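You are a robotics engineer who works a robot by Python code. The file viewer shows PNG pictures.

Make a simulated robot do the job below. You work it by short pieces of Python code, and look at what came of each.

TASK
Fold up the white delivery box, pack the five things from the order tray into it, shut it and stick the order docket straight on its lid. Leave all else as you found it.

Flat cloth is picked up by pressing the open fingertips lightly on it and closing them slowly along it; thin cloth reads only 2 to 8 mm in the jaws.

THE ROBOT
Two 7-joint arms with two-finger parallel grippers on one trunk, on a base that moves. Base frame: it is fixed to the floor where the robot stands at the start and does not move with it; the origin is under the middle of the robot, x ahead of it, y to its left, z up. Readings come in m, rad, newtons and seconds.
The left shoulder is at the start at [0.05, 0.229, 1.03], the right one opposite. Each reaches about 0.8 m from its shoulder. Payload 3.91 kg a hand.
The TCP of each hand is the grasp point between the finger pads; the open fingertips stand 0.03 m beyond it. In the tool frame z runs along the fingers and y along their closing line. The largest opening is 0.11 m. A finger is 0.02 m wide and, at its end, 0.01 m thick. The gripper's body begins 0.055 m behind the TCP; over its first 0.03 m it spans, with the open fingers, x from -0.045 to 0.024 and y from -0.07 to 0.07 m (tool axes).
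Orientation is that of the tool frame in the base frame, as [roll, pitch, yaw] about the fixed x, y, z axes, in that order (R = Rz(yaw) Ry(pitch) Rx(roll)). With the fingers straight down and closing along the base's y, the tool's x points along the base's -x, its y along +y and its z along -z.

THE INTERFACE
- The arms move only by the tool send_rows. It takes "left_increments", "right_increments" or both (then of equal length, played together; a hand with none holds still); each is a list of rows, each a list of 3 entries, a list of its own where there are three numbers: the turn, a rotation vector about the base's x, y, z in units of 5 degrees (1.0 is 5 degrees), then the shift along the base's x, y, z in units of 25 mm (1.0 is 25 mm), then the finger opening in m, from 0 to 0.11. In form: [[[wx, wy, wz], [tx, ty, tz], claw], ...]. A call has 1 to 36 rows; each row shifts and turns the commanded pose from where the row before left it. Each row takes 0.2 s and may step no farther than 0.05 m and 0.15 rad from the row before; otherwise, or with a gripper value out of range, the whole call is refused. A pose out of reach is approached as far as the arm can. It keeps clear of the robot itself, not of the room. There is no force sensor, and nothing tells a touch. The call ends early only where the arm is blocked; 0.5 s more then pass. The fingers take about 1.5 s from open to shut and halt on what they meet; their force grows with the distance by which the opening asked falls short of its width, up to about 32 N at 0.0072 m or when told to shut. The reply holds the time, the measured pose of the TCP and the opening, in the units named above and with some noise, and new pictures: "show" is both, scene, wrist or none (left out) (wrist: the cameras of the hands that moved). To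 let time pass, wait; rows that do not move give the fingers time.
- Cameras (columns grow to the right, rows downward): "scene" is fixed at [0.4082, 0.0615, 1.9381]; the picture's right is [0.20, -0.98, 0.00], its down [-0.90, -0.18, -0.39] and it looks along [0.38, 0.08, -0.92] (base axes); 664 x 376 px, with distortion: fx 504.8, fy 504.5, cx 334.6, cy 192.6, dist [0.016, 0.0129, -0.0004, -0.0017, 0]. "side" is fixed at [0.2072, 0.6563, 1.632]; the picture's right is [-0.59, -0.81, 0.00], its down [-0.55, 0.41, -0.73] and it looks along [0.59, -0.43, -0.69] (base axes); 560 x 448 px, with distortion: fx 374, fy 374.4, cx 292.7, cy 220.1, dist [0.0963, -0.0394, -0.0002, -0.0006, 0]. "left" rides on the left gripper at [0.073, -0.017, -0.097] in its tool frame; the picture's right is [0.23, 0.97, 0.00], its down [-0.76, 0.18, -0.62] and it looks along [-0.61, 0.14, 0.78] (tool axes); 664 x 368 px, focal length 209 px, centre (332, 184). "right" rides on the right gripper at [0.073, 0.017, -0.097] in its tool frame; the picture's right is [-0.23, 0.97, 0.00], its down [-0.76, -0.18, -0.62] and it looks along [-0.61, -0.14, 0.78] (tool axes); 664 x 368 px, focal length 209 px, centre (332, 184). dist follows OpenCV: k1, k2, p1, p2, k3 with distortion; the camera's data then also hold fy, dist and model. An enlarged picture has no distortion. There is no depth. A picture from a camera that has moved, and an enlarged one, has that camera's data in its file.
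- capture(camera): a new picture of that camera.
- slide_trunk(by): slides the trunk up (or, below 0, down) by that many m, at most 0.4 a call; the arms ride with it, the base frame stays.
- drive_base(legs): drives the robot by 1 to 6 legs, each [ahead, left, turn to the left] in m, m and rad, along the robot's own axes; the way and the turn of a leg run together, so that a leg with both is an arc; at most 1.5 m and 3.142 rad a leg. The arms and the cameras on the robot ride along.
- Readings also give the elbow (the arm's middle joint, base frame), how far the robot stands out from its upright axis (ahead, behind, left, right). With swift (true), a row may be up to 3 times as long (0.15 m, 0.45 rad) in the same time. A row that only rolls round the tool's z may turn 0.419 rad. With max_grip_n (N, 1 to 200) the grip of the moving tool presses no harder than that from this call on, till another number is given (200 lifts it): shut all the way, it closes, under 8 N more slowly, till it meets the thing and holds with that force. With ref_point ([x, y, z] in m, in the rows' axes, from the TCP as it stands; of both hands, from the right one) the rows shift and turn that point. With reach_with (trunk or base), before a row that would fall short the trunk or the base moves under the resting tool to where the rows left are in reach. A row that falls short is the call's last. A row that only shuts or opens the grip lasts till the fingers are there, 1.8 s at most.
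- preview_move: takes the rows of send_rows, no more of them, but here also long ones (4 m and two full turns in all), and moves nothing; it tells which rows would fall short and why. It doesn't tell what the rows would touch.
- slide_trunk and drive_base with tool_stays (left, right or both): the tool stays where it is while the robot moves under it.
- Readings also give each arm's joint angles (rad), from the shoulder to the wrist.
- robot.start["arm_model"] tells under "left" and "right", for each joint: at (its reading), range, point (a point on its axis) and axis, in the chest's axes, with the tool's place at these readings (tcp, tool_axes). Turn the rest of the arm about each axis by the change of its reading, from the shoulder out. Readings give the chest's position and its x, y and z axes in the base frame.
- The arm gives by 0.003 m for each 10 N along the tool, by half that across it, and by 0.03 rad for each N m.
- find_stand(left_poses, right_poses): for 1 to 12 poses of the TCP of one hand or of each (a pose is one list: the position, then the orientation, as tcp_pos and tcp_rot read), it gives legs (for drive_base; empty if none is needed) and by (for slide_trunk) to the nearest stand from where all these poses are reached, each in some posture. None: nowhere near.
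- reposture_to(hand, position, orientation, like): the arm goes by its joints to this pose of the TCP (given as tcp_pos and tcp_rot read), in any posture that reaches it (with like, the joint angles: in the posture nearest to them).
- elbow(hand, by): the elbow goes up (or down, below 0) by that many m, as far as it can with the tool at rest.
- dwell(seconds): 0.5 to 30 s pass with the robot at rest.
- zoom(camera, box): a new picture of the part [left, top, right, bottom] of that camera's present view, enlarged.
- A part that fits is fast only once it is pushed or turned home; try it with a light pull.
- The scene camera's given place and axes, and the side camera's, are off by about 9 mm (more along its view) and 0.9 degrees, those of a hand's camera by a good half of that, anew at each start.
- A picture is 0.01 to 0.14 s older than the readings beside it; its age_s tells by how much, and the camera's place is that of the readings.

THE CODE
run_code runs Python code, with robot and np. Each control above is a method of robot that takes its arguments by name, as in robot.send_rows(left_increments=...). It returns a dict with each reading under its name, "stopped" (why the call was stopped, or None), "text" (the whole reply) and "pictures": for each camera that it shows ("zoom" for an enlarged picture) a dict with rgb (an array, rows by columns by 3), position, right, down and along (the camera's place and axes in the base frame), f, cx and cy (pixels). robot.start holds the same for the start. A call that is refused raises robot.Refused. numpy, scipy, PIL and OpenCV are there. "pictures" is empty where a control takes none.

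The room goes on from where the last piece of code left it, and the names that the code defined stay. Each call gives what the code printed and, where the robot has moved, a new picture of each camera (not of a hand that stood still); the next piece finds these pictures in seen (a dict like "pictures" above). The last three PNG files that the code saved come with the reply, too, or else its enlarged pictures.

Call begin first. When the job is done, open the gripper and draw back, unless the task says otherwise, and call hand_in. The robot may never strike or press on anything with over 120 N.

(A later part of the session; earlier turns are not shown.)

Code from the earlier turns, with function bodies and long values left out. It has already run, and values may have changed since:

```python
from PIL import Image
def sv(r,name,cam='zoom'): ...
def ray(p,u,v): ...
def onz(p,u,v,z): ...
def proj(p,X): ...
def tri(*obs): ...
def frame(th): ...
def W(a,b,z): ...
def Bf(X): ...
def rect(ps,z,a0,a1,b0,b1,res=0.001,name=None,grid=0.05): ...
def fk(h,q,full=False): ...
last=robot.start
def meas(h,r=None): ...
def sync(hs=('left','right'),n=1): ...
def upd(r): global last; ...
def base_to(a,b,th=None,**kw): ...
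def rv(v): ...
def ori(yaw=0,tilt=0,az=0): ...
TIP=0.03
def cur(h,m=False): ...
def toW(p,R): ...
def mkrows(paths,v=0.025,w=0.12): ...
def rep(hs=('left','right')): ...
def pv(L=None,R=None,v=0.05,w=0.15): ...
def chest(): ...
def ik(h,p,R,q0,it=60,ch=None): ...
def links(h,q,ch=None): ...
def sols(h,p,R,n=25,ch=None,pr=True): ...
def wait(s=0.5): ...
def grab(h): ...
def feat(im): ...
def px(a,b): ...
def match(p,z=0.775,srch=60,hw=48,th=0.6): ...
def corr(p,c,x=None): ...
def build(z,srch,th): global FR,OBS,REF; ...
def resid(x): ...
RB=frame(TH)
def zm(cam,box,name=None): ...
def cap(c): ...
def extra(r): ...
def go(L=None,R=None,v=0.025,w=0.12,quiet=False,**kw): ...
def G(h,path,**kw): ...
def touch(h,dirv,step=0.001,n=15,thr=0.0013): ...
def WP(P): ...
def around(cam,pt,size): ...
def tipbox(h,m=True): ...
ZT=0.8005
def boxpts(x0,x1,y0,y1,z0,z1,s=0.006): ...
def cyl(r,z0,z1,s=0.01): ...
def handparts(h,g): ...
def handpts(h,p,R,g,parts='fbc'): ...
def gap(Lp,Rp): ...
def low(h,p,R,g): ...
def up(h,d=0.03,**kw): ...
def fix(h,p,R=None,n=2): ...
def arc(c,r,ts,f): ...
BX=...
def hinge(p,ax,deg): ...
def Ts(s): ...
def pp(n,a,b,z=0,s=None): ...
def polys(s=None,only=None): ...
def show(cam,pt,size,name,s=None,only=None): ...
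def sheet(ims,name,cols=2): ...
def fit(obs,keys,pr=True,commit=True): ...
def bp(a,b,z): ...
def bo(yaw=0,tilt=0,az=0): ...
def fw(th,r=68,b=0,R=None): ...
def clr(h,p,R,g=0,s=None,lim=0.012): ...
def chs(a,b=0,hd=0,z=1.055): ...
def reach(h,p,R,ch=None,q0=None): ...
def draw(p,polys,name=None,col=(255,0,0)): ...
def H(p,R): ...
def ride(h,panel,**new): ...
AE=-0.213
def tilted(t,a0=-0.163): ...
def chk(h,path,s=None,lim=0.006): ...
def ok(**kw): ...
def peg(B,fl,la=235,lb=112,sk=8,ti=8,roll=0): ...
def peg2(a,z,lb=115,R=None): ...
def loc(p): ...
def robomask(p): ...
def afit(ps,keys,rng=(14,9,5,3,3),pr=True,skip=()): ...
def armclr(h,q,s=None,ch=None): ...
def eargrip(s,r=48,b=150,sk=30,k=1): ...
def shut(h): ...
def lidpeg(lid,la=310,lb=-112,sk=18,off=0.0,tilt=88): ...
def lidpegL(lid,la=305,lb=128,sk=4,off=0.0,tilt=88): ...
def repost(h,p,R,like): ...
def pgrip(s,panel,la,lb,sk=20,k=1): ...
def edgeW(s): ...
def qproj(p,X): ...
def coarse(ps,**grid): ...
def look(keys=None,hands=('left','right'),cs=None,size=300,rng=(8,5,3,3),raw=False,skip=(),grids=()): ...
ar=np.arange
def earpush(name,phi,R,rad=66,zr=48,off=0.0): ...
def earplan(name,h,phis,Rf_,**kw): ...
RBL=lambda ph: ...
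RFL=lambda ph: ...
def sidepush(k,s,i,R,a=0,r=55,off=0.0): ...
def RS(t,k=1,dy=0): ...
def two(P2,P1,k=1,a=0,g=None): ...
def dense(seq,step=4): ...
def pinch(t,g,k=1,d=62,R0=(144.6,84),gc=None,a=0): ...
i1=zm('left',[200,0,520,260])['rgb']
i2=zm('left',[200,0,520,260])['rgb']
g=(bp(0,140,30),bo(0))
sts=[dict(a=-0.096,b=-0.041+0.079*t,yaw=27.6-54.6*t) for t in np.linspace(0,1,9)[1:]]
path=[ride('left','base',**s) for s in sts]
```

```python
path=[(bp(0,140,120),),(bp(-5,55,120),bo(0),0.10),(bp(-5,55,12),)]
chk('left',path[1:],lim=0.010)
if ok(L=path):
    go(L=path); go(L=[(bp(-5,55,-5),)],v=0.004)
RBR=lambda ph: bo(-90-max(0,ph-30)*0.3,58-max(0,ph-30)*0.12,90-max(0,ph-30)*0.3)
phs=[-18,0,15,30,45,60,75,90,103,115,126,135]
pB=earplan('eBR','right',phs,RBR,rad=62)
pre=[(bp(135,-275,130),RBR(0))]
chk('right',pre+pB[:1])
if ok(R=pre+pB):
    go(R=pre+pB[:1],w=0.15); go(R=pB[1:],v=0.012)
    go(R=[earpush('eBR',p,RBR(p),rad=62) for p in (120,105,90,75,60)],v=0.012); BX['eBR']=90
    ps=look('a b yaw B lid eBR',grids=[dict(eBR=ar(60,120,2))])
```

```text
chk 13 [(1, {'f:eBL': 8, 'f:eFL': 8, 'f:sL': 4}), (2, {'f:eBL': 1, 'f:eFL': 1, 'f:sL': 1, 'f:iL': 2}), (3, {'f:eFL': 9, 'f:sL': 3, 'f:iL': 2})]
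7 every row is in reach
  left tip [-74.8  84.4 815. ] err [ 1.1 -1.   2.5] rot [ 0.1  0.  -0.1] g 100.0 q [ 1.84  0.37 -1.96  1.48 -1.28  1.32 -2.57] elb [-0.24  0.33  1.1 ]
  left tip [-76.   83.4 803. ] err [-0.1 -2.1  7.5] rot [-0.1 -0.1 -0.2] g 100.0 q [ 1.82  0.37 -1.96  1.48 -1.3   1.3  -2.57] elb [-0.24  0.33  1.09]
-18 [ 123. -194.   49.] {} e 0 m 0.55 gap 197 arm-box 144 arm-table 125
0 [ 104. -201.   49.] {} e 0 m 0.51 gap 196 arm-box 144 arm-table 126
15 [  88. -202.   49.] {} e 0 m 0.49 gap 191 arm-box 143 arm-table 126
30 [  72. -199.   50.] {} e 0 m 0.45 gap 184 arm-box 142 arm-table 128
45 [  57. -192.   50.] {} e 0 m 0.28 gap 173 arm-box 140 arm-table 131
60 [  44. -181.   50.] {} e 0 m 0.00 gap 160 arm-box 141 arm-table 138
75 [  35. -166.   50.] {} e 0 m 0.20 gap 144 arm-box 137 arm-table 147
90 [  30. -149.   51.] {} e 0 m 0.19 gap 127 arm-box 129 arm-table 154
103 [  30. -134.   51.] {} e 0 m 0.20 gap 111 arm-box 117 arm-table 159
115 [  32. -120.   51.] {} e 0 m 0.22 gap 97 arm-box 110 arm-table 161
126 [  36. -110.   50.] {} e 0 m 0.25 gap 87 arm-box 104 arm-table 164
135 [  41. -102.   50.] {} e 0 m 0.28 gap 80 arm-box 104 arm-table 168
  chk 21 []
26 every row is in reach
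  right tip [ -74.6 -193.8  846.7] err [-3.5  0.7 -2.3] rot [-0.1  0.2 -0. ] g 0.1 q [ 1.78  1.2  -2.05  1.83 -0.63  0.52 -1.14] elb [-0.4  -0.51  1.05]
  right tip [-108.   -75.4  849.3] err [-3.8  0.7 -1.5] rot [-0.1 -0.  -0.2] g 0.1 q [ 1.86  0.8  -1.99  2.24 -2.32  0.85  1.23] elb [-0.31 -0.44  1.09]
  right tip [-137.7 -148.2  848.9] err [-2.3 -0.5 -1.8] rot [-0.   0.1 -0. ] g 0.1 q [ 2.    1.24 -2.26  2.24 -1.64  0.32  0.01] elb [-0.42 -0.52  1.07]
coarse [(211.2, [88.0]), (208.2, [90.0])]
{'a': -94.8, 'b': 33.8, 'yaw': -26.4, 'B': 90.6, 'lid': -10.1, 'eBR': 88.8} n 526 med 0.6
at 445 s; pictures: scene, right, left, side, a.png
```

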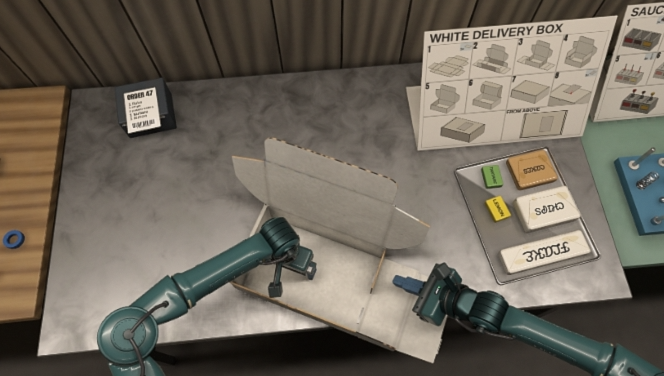

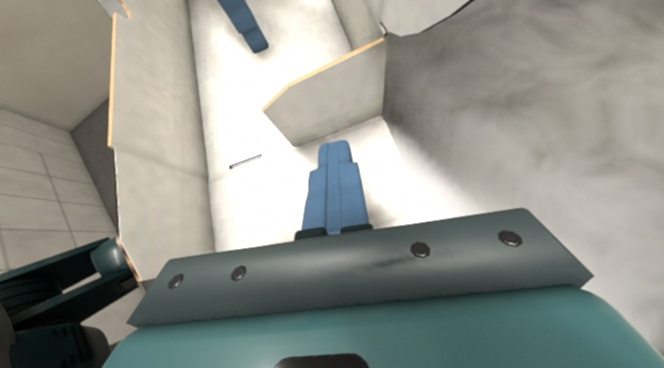

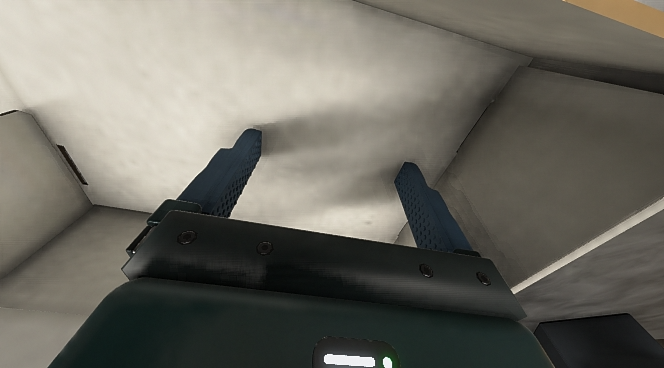

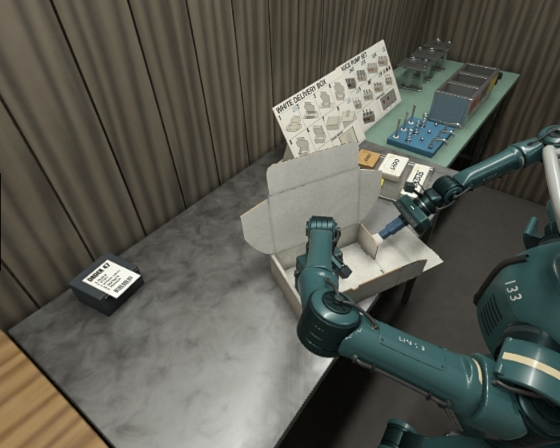

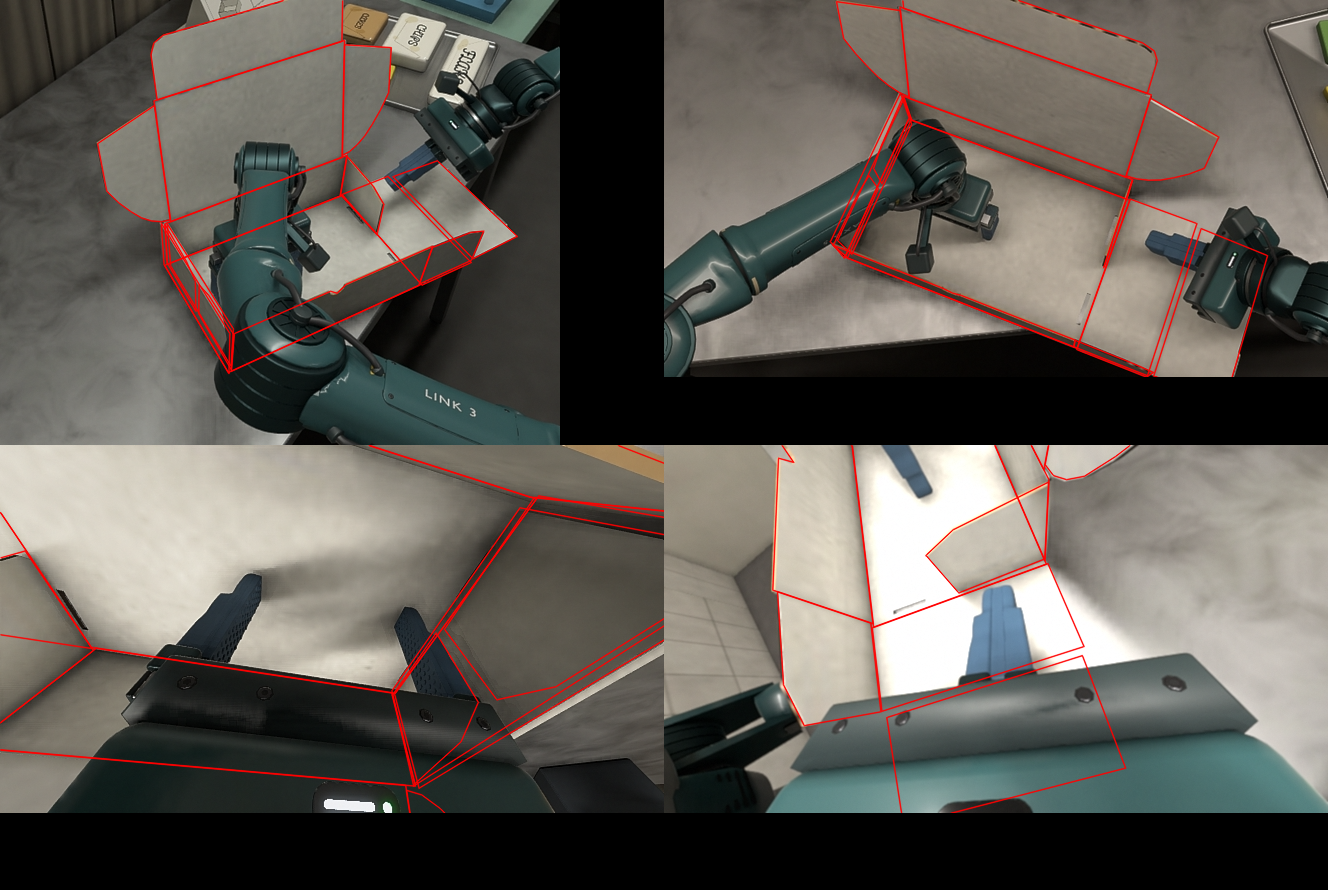

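```python
go(R=[earpush('eBR',p,RBR(p),rad=62) for p in (80,100,115,128,141,125,105,85,65)],v=0.012); BX['eBR']=93
RFR=lambda ph: bo(-50,15,120)
phs=[-20,0,15,30,45,60,75,90,103,115,126,136]
pF=earplan('eFR','right',phs,RFR,zr=50,rad=64)
pre=[(bp(20,-200,130),bo(-80,35,100)),(pF[0][0]+[0,0,0.07],RFR(0))]
chk('right',pre+pF[:1])
if ok(R=pre+pF):
    go(R=pre+pF[:1],w=0.15); go(R=pF[1:],v=0.012)
    go(R=[earpush('eFR',p,RFR(p),zr=50,rad=64) for p in (120,105,90,75,60)],v=0.012); BX['eFR']=90
    go(R=[(bp(-40,-220,130),),(bp(-40,-340,110),bo(-30,35,100))],w=0.15)
    ps=look('a b yaw F eFR B lid eBR',grids=[dict(eFR=ar(60,120,2))])
```

```text
right tip [-140.7 -140.9  847.4] err [-3.   0.4 -1.8] rot [ 0.1 -0.1  0.2] g 0.1 q [ 1.9   1.24 -2.13  2.27 -1.82  0.38  0.19] elb [-0.42 -0.52  1.06]
-20 [-129. -194.   49.] {} e 0 m 0.11 gap 144 arm-box 152 arm-table 233
0 [-109. -203.   50.] {} e 0 m 0.14 gap 147 arm-box 154 arm-table 230
15 [ -91. -205.   51.] {} e 0 m 0.18 gap 146 arm-box 148 arm-table 227
30 [ -72. -201.   52.] {} e 0 m 0.24 gap 141 arm-box 132 arm-table 226
45 [ -57. -193.   53.] {} e 0 m 0.31 gap 129 arm-box 114 arm-table 227
60 [ -45. -183.   53.] {} e 0 m 0.37 gap 118 arm-box 102 arm-table 223
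75 [ -36. -170.   54.] {} e 0 m 0.43 gap 106 arm-box 87 arm-table 224
90 [ -29. -154.   54.] {} e 0 m 0.49 gap 93 arm-box 84 arm-table 229
103 [ -28. -139.   54.] {} e 0 m 0.53 gap 81 arm-box 79 arm-table 227
115 [ -30. -124.   54.] {} e 0 m 0.56 gap 67 arm-box 82 arm-table 227
126 [ -35. -111.   54.] {} e 0 m 0.56 gap 54 arm-box 84 arm-table 227
136 [ -40. -101.   54.] {} e 0 m 0.57 gap 45 arm-box 89 arm-table 225
  chk 17 []
22 every row is in reach
  right tip [-301.1  -83.1  847.6] err [-4.5 -0.3 -2.3] rot [-0.1  0.1  0.1] g 0.1 q [ 2.14  0.74 -2.02  2.42 -1.28  0.98 -0.29] elb [-0.33 -0.42  1.15]
  right tip [-180.6  -39.2  853.3] err [-4.6 -0.3 -0.9] rot [-0.1  0.1  0.1] g 0.1 q [ 2.02  0.52 -1.98  1.92 -1.15  1.05 -0.57] elb [-0.28 -0.37  1.14]
  right tip [-220.7 -109.4  854. ] err [-4.2  0.8  0. ] rot [-0.1  0.1  0.1] g 0.1 q [ 2.09  0.79 -2.03  2.16 -1.2   1.08 -0.61] elb [-0.33 -0.44  1.14]
  right tip [-285.6 -251.5  909.6] err [-3.9  1.5 -0.9] rot [ 0.2 -0.2 -0.2] g 0.1 q [ 2.21  1.75 -1.91  2.38 -1.08  1.35 -1.48] elb [-0.56 -0.53  1.  ]
coarse [(251.5, [94.0]), (248.1, [92.0])]
{'a': -93.4, 'b': 33.8, 'yaw': -26.4, 'F': 87.2, 'eFR': 94.4, 'B': 90.9, 'lid': -10.4, 'eBR': 92.8} n 608 med 0.6
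at 462 s; pictures: scene, right, side, a.png
```

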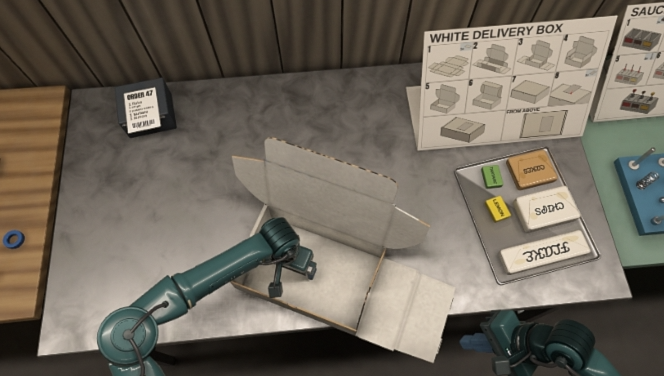

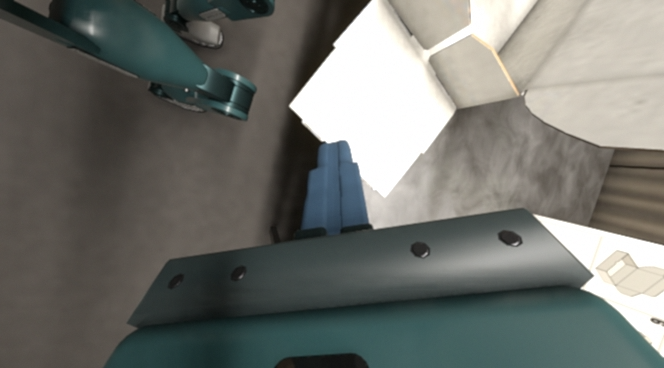

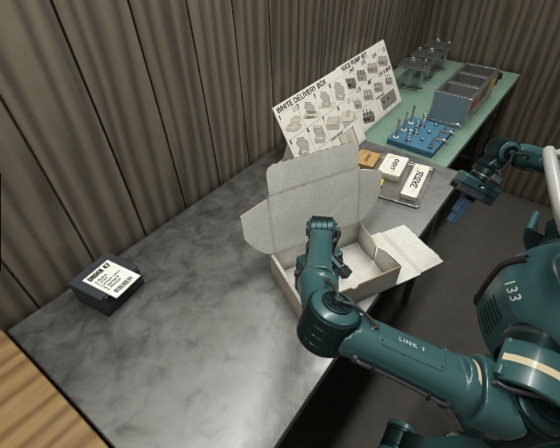

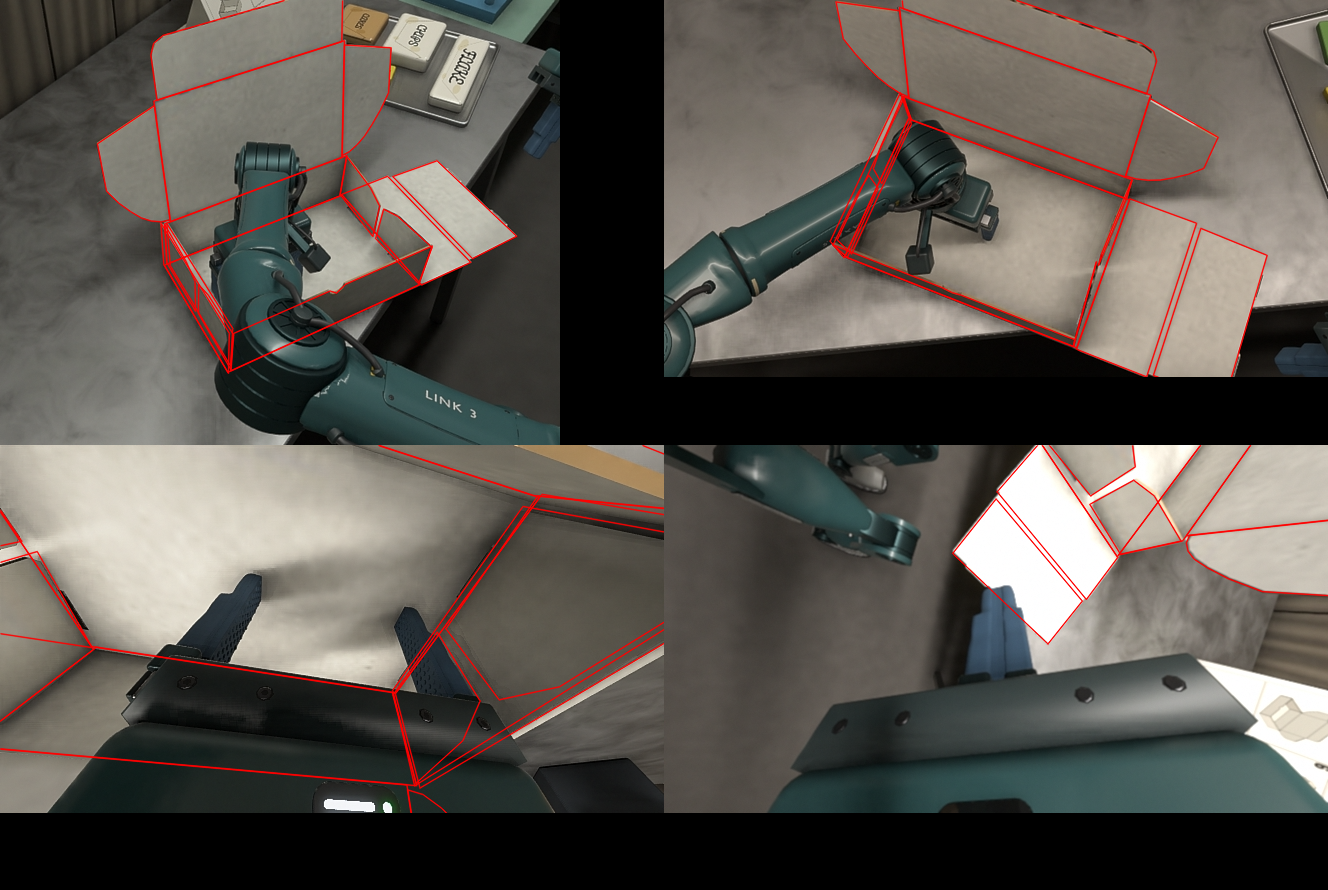

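```python
wait(); sync(['right'])
k=-1
plan=[(-11,-5,56,-48,14),(10,8,54,-45,16),(28,10,52,-38,16),(48,10,50,-28,14),(68,10,48,-15,10),(82,10,47,-8,6),(90,12,46,-3,3),(90,28,44,0,0),(90,45,41,0,0),(90,60,37,0,0),(90,75,32,0,0)]
pS=[sidepush(k,s,i,RS(t,k,dy),a)[0] for s,i,t,a,dy in plan]
pre=[(bp(-48,-350,20),RS(45,k,14)),(bp(-48,-335,-38),RS(56,k,14))]
chk('right',pre+pS[:1])
rows,seq=mkrows({'right':pre+pS[:3]},0.01,0.1); e=[]
for P,Rw,g in seq['right']:
    X=handpts('right',Bf(P+TIP*Rw[:,2]),RB.T@Rw,0); X=X[X[:,2]<ZT+0.005]
    if len(X): e.append(AE-X[:,0].max())
print('edge',min(e),'gap',gap(cur('left')+(0.1,),pS[-1]+(0,)))
if min(e)>0.012 and ok(R=pre+pS):
    go(R=pre+pS[:1],w=0.15); go(R=pS[1:5],v=0.012); go(R=pS[5:],v=0.008); BX.update(sR=90,iR=72)
    ps=look('a b yaw F B sR iR',grids=[dict(sR=ar(78,94,2),iR=ar(40,110,3))],cs=bp(0,-100,60),size=220)
```

```text
chk 13 [(7, {'low': 4}), (8, {'low': -22}), (9, {'low': -49}), (10, {'low': -49}), (11, {'low': -49}), (12, {'f:iR': 1, 'low': -50})]
edge 0.016253083052115813 gap 0.06266165776563694
23 every row is in reach
  right tip [-261.7 -197.1  763.1] err [-0.4 -0.7  2. ] rot [-0.2 -0.1 -0.2] g 0.1 q [ 2.02  1.57 -2.58  2.22 -0.8   0.57 -3.03] elb [-0.52 -0.54  1.02]
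  right tip [-193.8 -139.6  935.6] err [ 1.  -2.7 -0.3] rot [ 0.  -0.1  0.2] g 0.1 q [ 2.17  1.28 -2.02  2.23 -0.98  0.81 -2.11] elb [-0.44 -0.52  1.08]
  right tip [-132.   -46.8  906.4] err [ 0.1 -2.6 -1.2] rot [-0.4  0.1  0.2] g 0.1 q [ 2.18  0.67 -2.06  2.   -1.21  0.76 -1.52] elb [-0.32 -0.41  1.16]
coarse [(106.9, [92.0, 70.0]), (99.9, [90.0, 73.0])]
{'a': -92.2, 'b': 33.8, 'yaw': -26.6, 'F': 87.0, 'B': 91.3, 'sR': 91.1, 'iR': 71.4} n 240 med 0.4
at 475 s; pictures: scene, right, side, a.png
```

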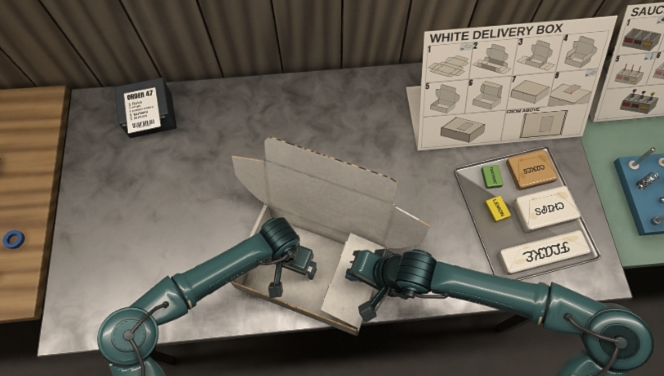

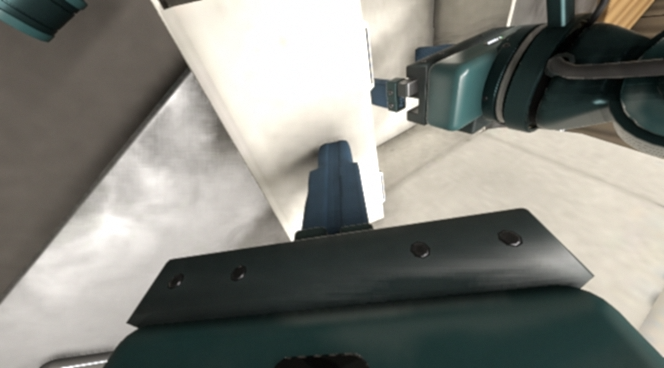

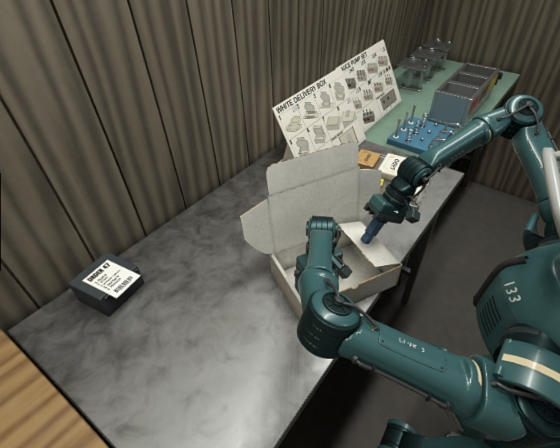

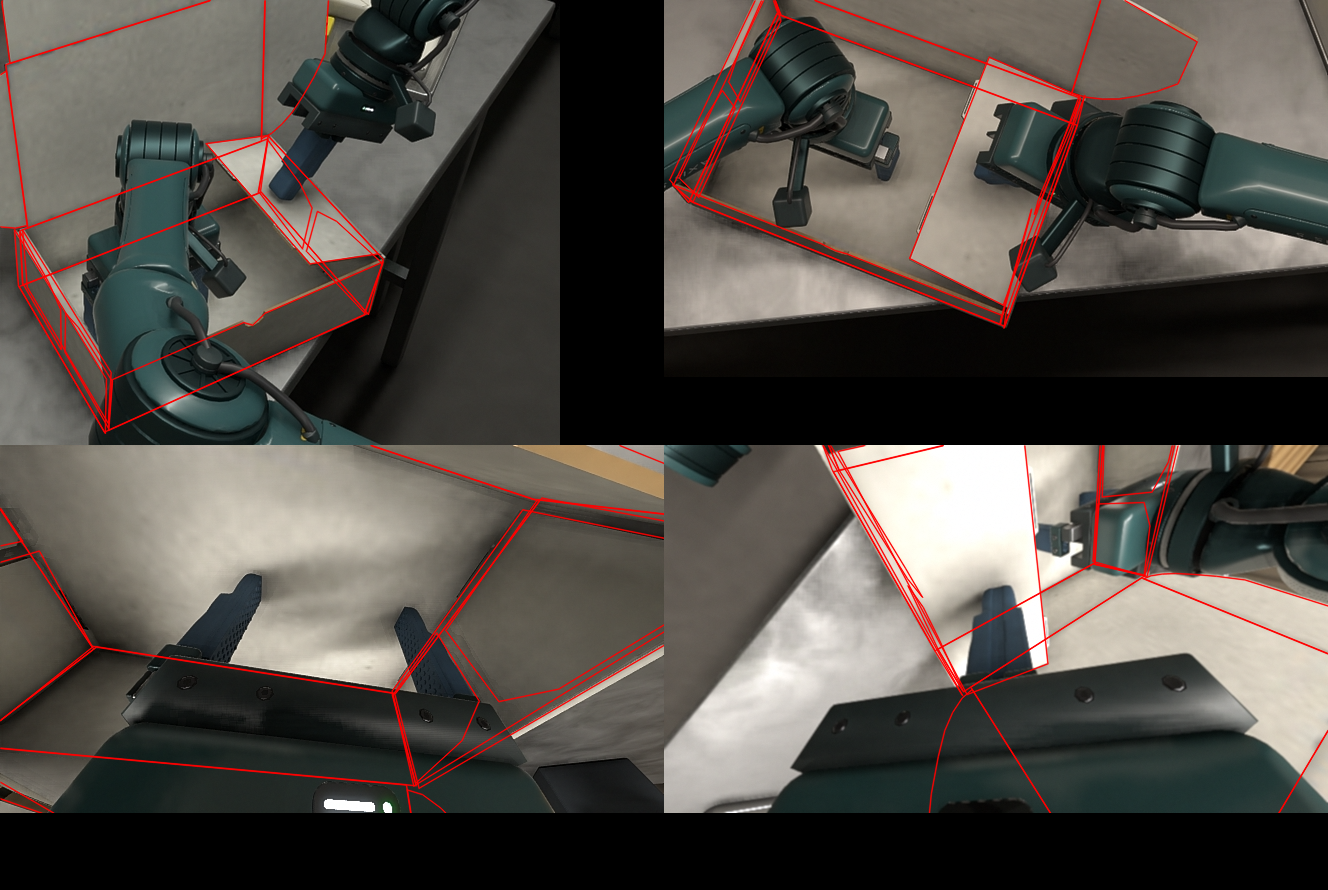

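```python
print(loc(cur('right',True)[0]))
P2=np.array([84,108.]); u=np.array([np.cos(np.radians(16)),-np.sin(np.radians(16))])
seq1=dense([(P2,P2+0.1*u),(P2,P2+66*u)],6)
seq2=dense([(P2,P2+66*u),((83,98),(146.5,76)),((83,86),(145.5,64)),((85,70),(145,55))],5)
seq3=dense([((85,70),(145,55)),((89,55),(144.7,47)),((96,42),(144.5,39)),((106,34),(144.5,34))],3.5)
path=[two(P2,P2+0.1*u,k,g=0)]+[two(*s,k) for s in seq1+seq2]
if ok(R=path):
    go(R=path,v=0.01,w=0.08); BX.update(sR=90,iR=105)
    ps=look('a b yaw F B sR iR',grids=[dict(sR=ar(78,94,2),iR=ar(80,130,3))],cs=bp(0,-100,60),size=200); Image.open('a.png').save('b.png')
    if 95<BX['iR']<115:
        go(R=[two(*s,k) for s in seq3],v=0.01,w=0.08); BX.update(sR=90,iR=150)
        ps=look('a b yaw F B',cs=bp(0,-100,60),size=200)
```

```text
[  0.5074 -89.8989 105.9493]
23 every row is in reach
  right tip [-142.9  -69.4  862.1] err [ 0.8 -0.5 -0.9] rot [-0.4  0.3 -0.3] g 63.2 q [ 2.14  0.53 -2.11  1.91 -1.17  0.99 -1.5 ] elb [-0.29 -0.37  1.17]
coarse [(73.5, [92.0, 107.0]), (68.3, [90.0, 110.0])]
{'a': -92.3, 'b': 34.1, 'yaw': -26.8, 'F': 87.3, 'B': 91.0, 'sR': 91.6, 'iR': 106.9} n 148 med 0.3
  right tip [-148.1  -78.1  834.3] err [ 0.8 -0.5 -0.2] rot [-0.4 -0.2  0.1] g 39.2 q [ 2.11  0.36 -2.16  1.79 -1.12  1.14 -1.5 ] elb [-0.27 -0.33  1.17]
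{'a': -93.0, 'b': 38.0, 'yaw': -27.8, 'F': 89.5, 'B': 89.5} n 118 med 0.4
at 484 s; pictures: scene, right, side, b.png, a.png
```

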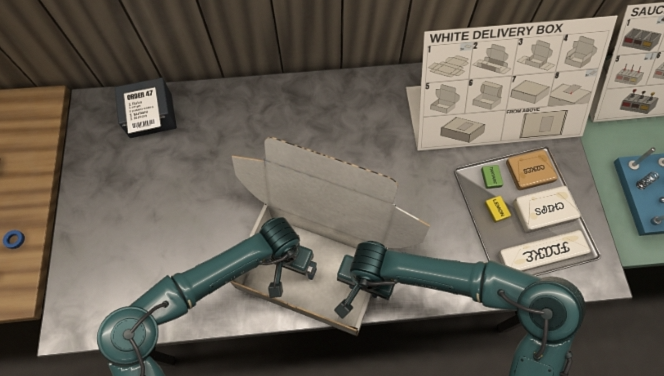

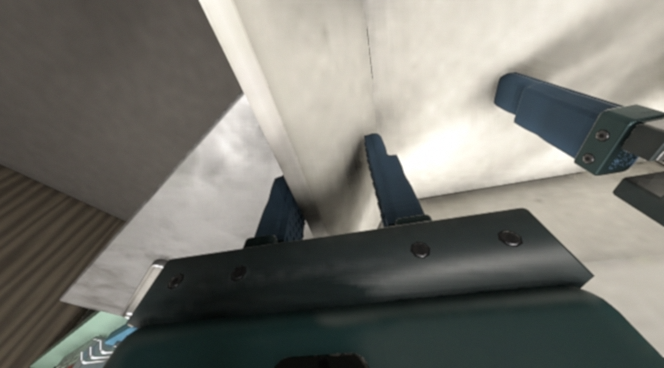

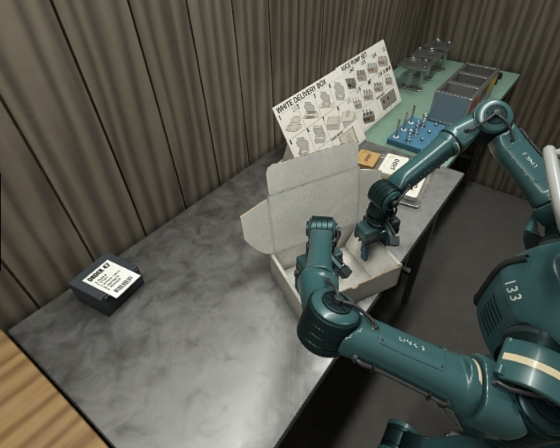

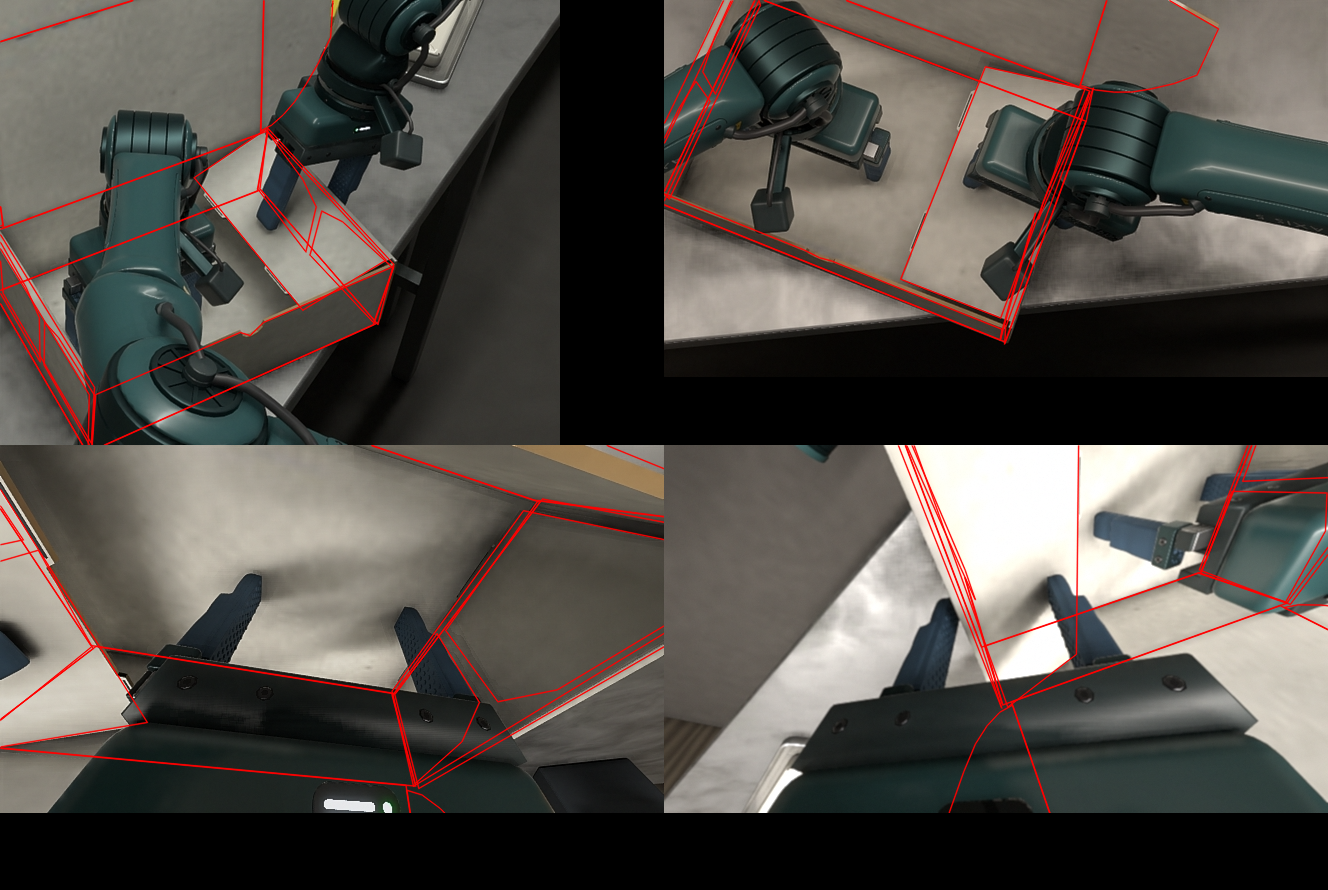

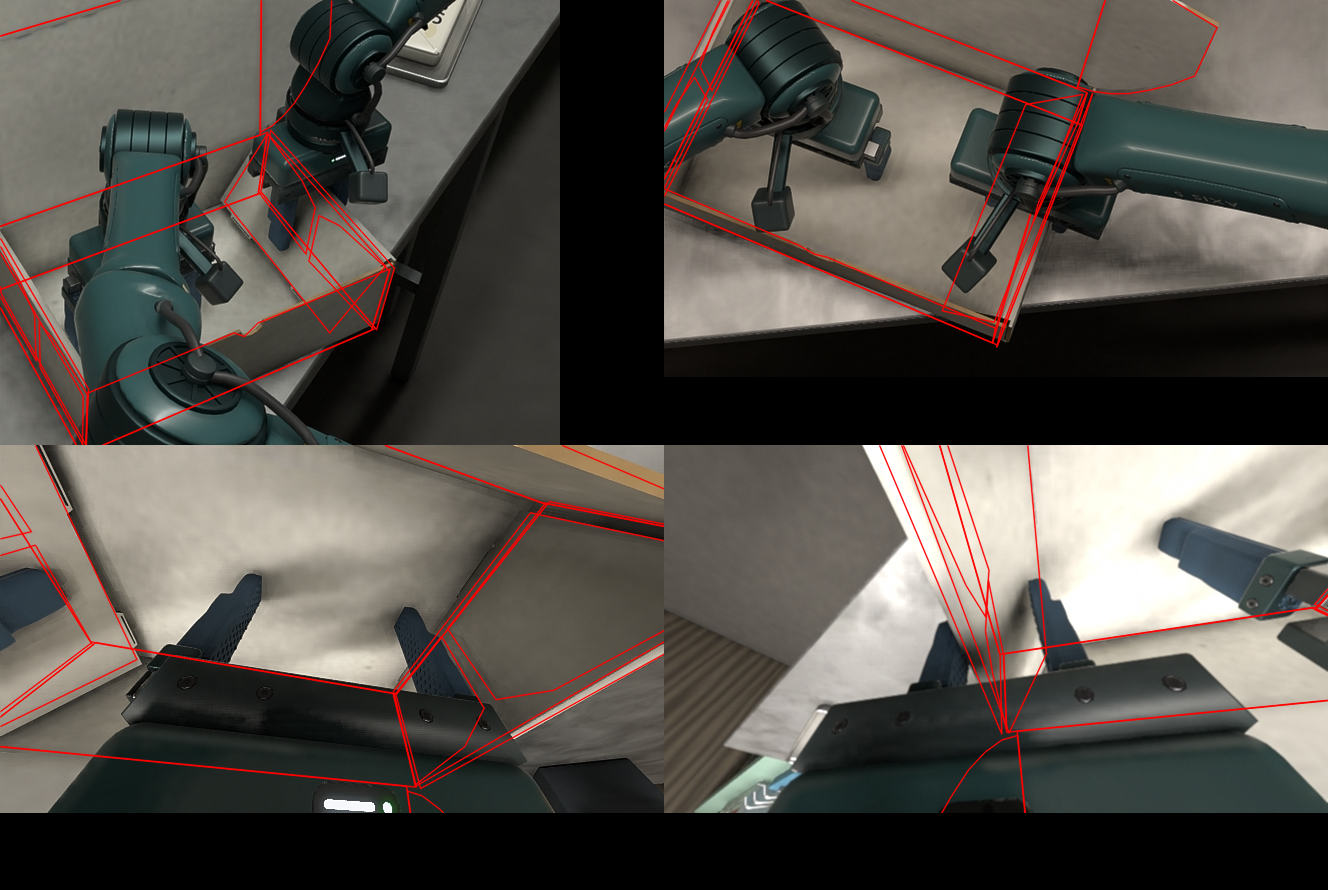

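```python
BX.update(a=-0.0923,b=0.0341,yaw=-26.8,F=87.3,B=91)
path=[pinch(-4,44,k,d=56),pinch(-10,50,k)]
print(gap(cur('left')+(0.1,),path[1][:2]+(0.05,)))
if ok(R=path):
    go(R=path,v=0.004,w=0.05); go(R=[pinch(-10,g,k) for g in (46,42,38,34)])
    go(R=[pinch(-10,31,k,gc=26)]); go(R=[pinch(-10,28,k,gc=15)]); wait(0.5); rep(['right'])
    i0=zm('left',[0,0,200,230])['rgb']
    if last['right_opening']<0.022:
        go(R=[pinch(-8,18,k,gc=8)],v=0.003,w=0.03); go(R=[pinch(-4,14,k,gc=3)],v=0.003,w=0.03); go(R=[pinch(0,9.5,k,gc=0)],v=0.003,w=0.03); wait(0.5)
        i1=zm('left',[0,0,200,230])['rgb']
        go(R=[pinch(0,9.5,k,gc=20)]); go(R=[pinch(0,9.5,k,gc=40)]); wait(1)
        i2=zm('left',[0,0,200,230])['rgb']; sheet([i0,i1,i2,zm('right',[140,0,460,260])['rgb']],'b.png')
    else: sheet([i0],'b.png')
```

```text
0.022827829794886748
2 every row is in reach
  right tip [-151.2  -83.6  819. ] err [ 0.1 -1.  -0.1] rot [-0.1 -0.1  0.2] g 50.3 q [ 2.07  0.25 -2.19  1.68 -1.08  1.26 -1.52] elb [-0.26 -0.29  1.17]
  right tip [-153.3  -87.7  820. ] err [ 1.6  1.9 -0.5] rot [ 0.9 -0.8  0.4] g 35.7 q [ 2.08  0.28 -2.19  1.72 -1.09  1.24 -1.52] elb [-0.26 -0.3   1.17]
  right tip [-152.9  -89.7  820.4] err [ 2.5  1.2 -0.3] rot [ 1.4 -1.   0.1] g 28.8 q [ 2.08  0.29 -2.19  1.73 -1.1   1.24 -1.51] elb [-0.27 -0.3   1.17]
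  right tip [-155.   -93.1  822.1] err [ 1.1 -0.9  1.1] rot [ 1.6 -1.2  0.3] g 21.0 q [ 2.09  0.3  -2.19  1.75 -1.1   1.23 -1.51] elb [-0.26 -0.3   1.17]
  right tip [-155.4  -93.6  822.1] err [ 0.7 -1.4  1.1] rot [ 1.5 -1.1  0.3] g 17.9 q [ 2.09  0.3  -2.19  1.75 -1.1   1.24 -1.51] elb [-0.26 -0.3   1.17]
  right tip [-154.9  -93.   821.1] err [ 2.5  1.7 -0.7] rot [ 1.9 -1.3  0.1] g 14.2 q [ 2.09  0.34 -2.19  1.78 -1.12  1.2  -1.5 ] elb [-0.27 -0.32  1.17]
  right tip [-154.5  -91.1  821.3] err [ 1.8  1.5 -0.9] rot [ 2.1 -1.1  0.3] g 9.4 q [ 2.1   0.39 -2.18  1.83 -1.15  1.14 -1.5 ] elb [-0.27 -0.33  1.17]
  right tip [-154.5  -90.9  820.5] err [ 0.8 -0.1 -2. ] rot [-0.1 -0.1  0.3] g 9.0 q [ 2.1   0.4  -2.19  1.84 -1.16  1.1  -1.49] elb [-0.28 -0.33  1.17]
  right tip [-153.8  -92.4  822.5] err [ 1.6 -1.6  0. ] rot [-0.2 -0.2  0.1] g 19.9 q [ 2.11  0.4  -2.19  1.84 -1.16  1.1  -1.5 ] elb [-0.27 -0.34  1.17]
  right tip [-153.9  -92.6  822.5] err [ 1.4 -1.8  0. ] rot [-0.  -0.3  0.1] g 40.1 q [ 2.11  0.4  -2.19  1.84 -1.16  1.1  -1.49] elb [-0.27 -0.34  1.17]
at 495 s; pictures: scene, right, side, b.png
```

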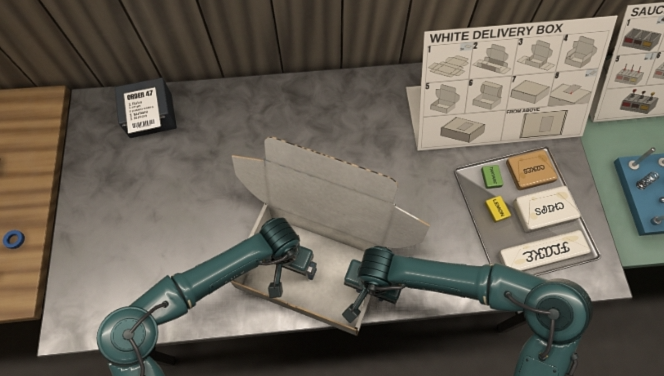

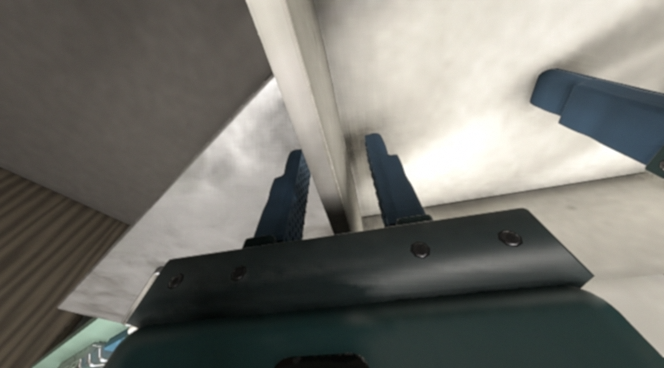

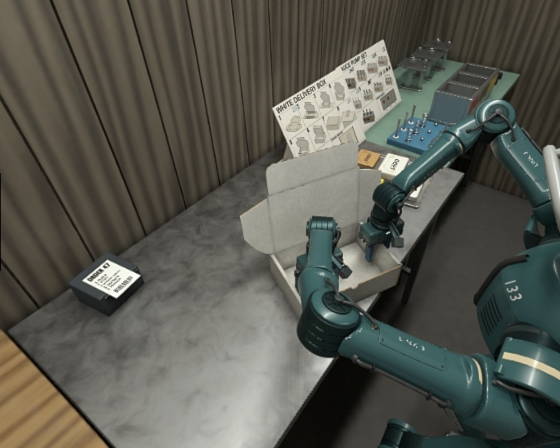

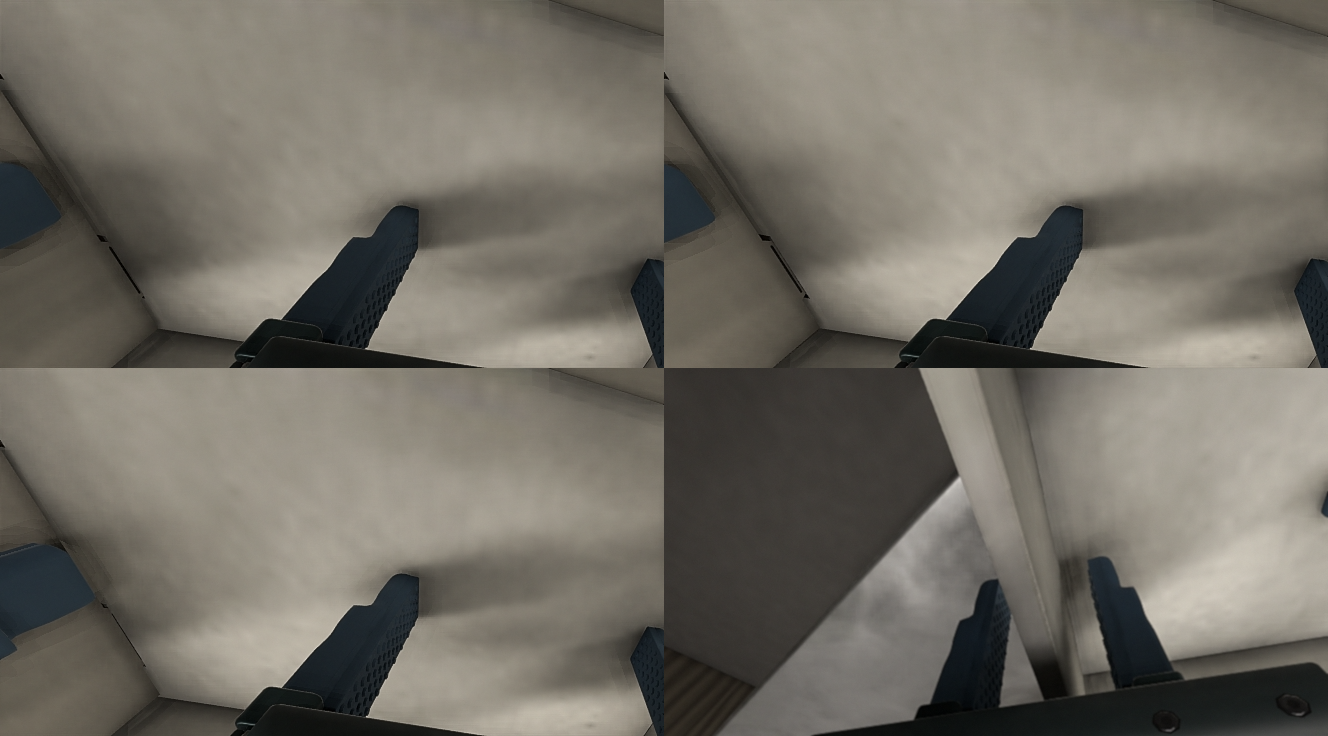

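```python
BX.update(iR=180,sR=90,eFR=90,eBR=90)
go(L=[(bp(-5,55,130),),([-0.15,0.25,0.97],ori(-10),0.0),([-0.2,0.42,0.97],ori(10))],v=0.03)
ps=look('a b yaw F B lid')
g=(bp(0,-140,30),bo(0)); go(R=[g],v=0.004); fix('right',*g); shut('right')
s0=dict(BX); sts=[dict(a=s0['a']+(-0.07-s0['a'])*t,b=s0['b']*(1-t),yaw=s0['yaw']*(1-t)) for t in np.linspace(0,1,5)[1:]]
path=[ride('right','base',**s) for s in sts]
if ok(R=path):
    go(R=path,v=0.012,w=0.06); BX.update(sts[-1]); go(R=[(None,None,0.04)]); up('right',0.10); go(R=[([-0.2,-0.3,0.97],ori(-10))])
    ps=look('a b yaw F B lid sL sR',hands=())
    print(BX)
```

```text
left tip [-200.1  419.8  970.2] err [-0.1 -0.2  0.2] rot [-0.  -0.4  0.1] g 0.0 q [ 2.36  1.35 -1.95  1.8  -1.32  1.9  -2.5 ] elb [-0.46  0.53  1.09]
{'a': -92.6, 'b': 35.9, 'yaw': -26.9, 'F': 88.0, 'B': 90.9, 'lid': -10.4} n 385 med 0.6
  right tip [-155.1  -90.3  829.6] err [ 0.7 -1.3 -0.9] rot [-0.2 -0.2  0.2] g 40.1 q [ 2.12  0.4  -2.18  1.84 -1.14  1.12 -1.5 ] elb [-0.28 -0.34  1.17]
right grip 9.5
4 every row is in reach
  right tip [ -70.9 -141.5  830.7] err [ 1.  -0.5 -1.2] rot [-0.1 -0.   0.1] g 9.5 q [ 2.    0.46 -2.13  1.53 -1.16  1.25 -2.26] elb [-0.26 -0.35  1.14]
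  right tip [ -71.7 -141.5  831.5] err [ 0.3 -0.4 -0.4] rot [-0.1 -0.   0.1] g 40.0 q [ 2.    0.47 -2.13  1.53 -1.16  1.25 -2.26] elb [-0.27 -0.35  1.14]
  right tip [ -70.  -143.2  931.8] err [ 1.9 -2.2 -0.1] rot [-0.1 -0.   0.1] g 40.0 q [ 2.14  0.46 -2.05  1.44 -1.04  1.46 -2.32] elb [-0.28 -0.35  1.17]
  right tip [-197.2 -301.5  968.2] err [ 2.8 -1.5 -1.8] rot [-0.1  0.   0.1] g 40.0 q [ 2.49  1.08 -2.16  1.95 -1.11  1.67 -2.2 ] elb [-0.43 -0.49  1.15]
{'a': -69.2, 'b': -1.8, 'yaw': -0.0, 'F': 87.6, 'B': 90.7, 'lid': -10.1, 'sL': 88.5, 'sR': 90.6} n 479 med 0.4
{'a': -0.06923846138970573, 'b': -0.001782839934841685, 'yaw': -0.022877807922415783, 'F': 87.55088270605754, 'B': 90.68858151063723, 'lid': -10.097523141392907, 'tuck': 0, 'wL': -0.6254198896917285, 'wR': 0, 'eFL': 90, 'eFR': 90, 'eBL': 90, 'eBR': 90, 'sL': 88.51173005864607, 'sR': 90.60762857338781, 'iL': 180, 'iR': 180, 'pitch': 0, 'roll': 0, 'z': 0}
at 510 s; pictures: scene, right, left, side, a.png
```

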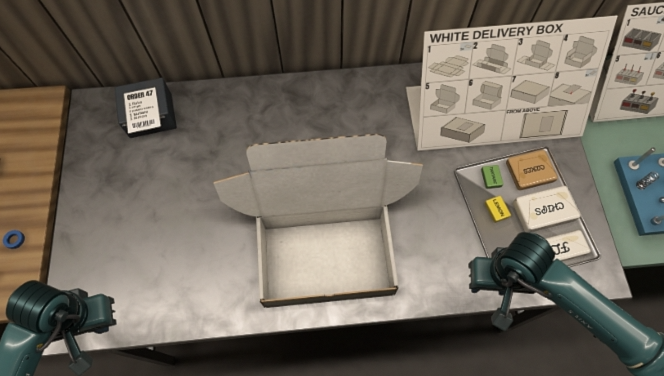

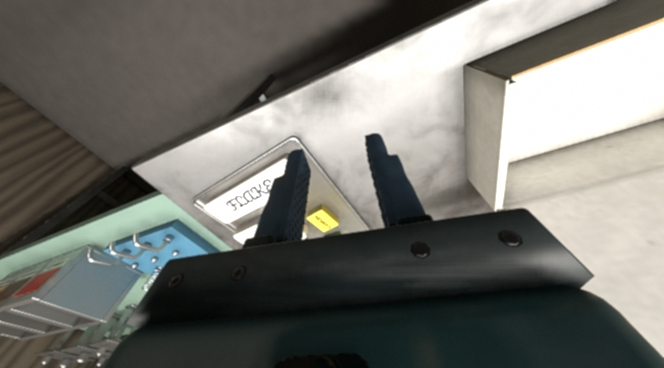

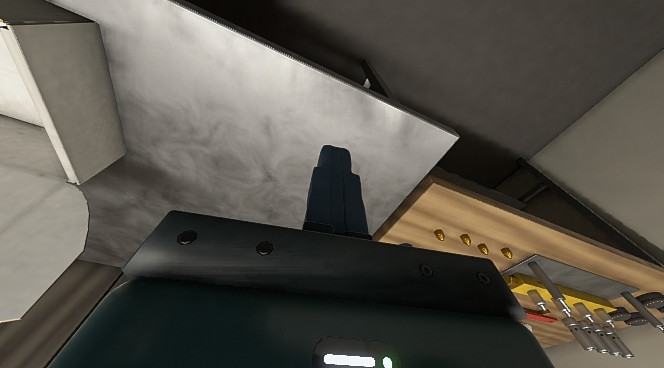

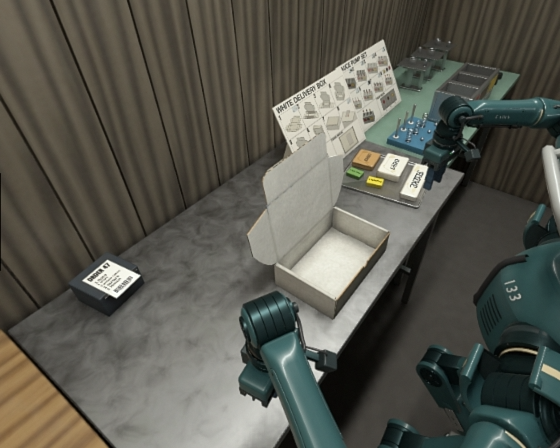

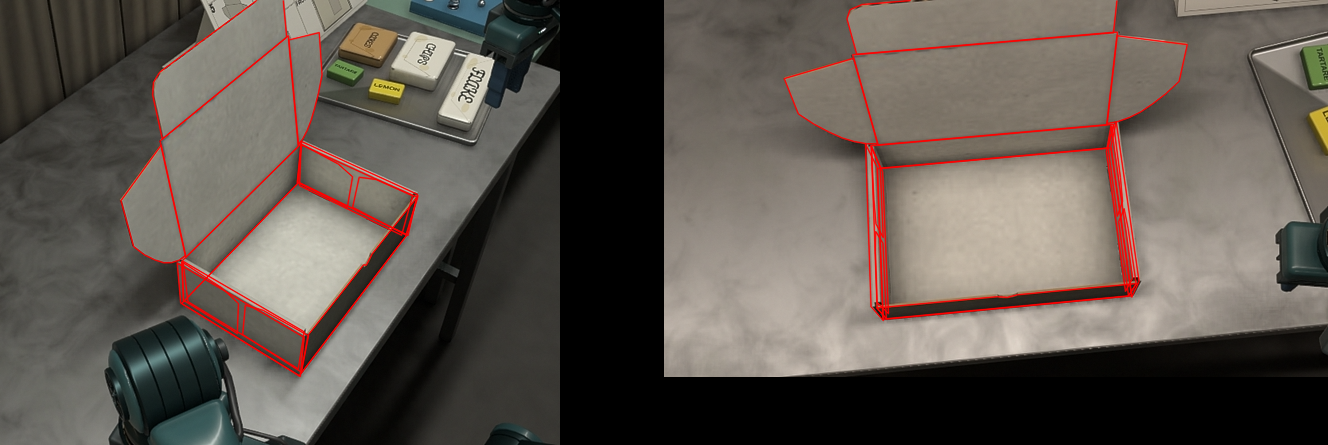

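```python
import inspect
print(rep())
print(BX)
ps_=cap('scene'); pd_=cap('side')
from PIL import Image
Image.fromarray(ps_['rgb']).resize((1328,752),Image.LANCZOS).save('a.png')
Image.fromarray(pd_['rgb']).resize((1120,896),Image.LANCZOS).save('b.png')
```

```text
left tip [-200.1  419.5  969.8] err [-0.1 -0.5 -0.2] rot [ 0.  -0.2  0.1] g 0.0 q [ 2.36  1.35 -1.96  1.8  -1.32  1.9  -2.5 ] elb [-0.46  0.53  1.09]
  right tip [-197.2 -301.5  968.2] err [ 2.8 -1.5 -1.8] rot [-0.1  0.   0.1] g 40.0 q [ 2.49  1.08 -2.16  1.95 -1.11  1.67 -2.2 ] elb [-0.43 -0.49  1.15]
None
{'a': -0.06923846138970573, 'b': -0.001782839934841685, 'yaw': -0.022877807922415783, 'F': 87.55088270605754, 'B': 90.68858151063723, 'lid': -10.097523141392907, 'tuck': 0, 'wL': -0.6254198896917285, 'wR': 0, 'eFL': 90, 'eFR': 90, 'eBL': 90, 'eBR': 90, 'sL': 88.51173005864607, 'sR': 90.60762857338781, 'iL': 180, 'iR': 180, 'pitch': 0, 'roll': 0, 'z': 0}
at 510 s; pictures: a.png, b.png
```

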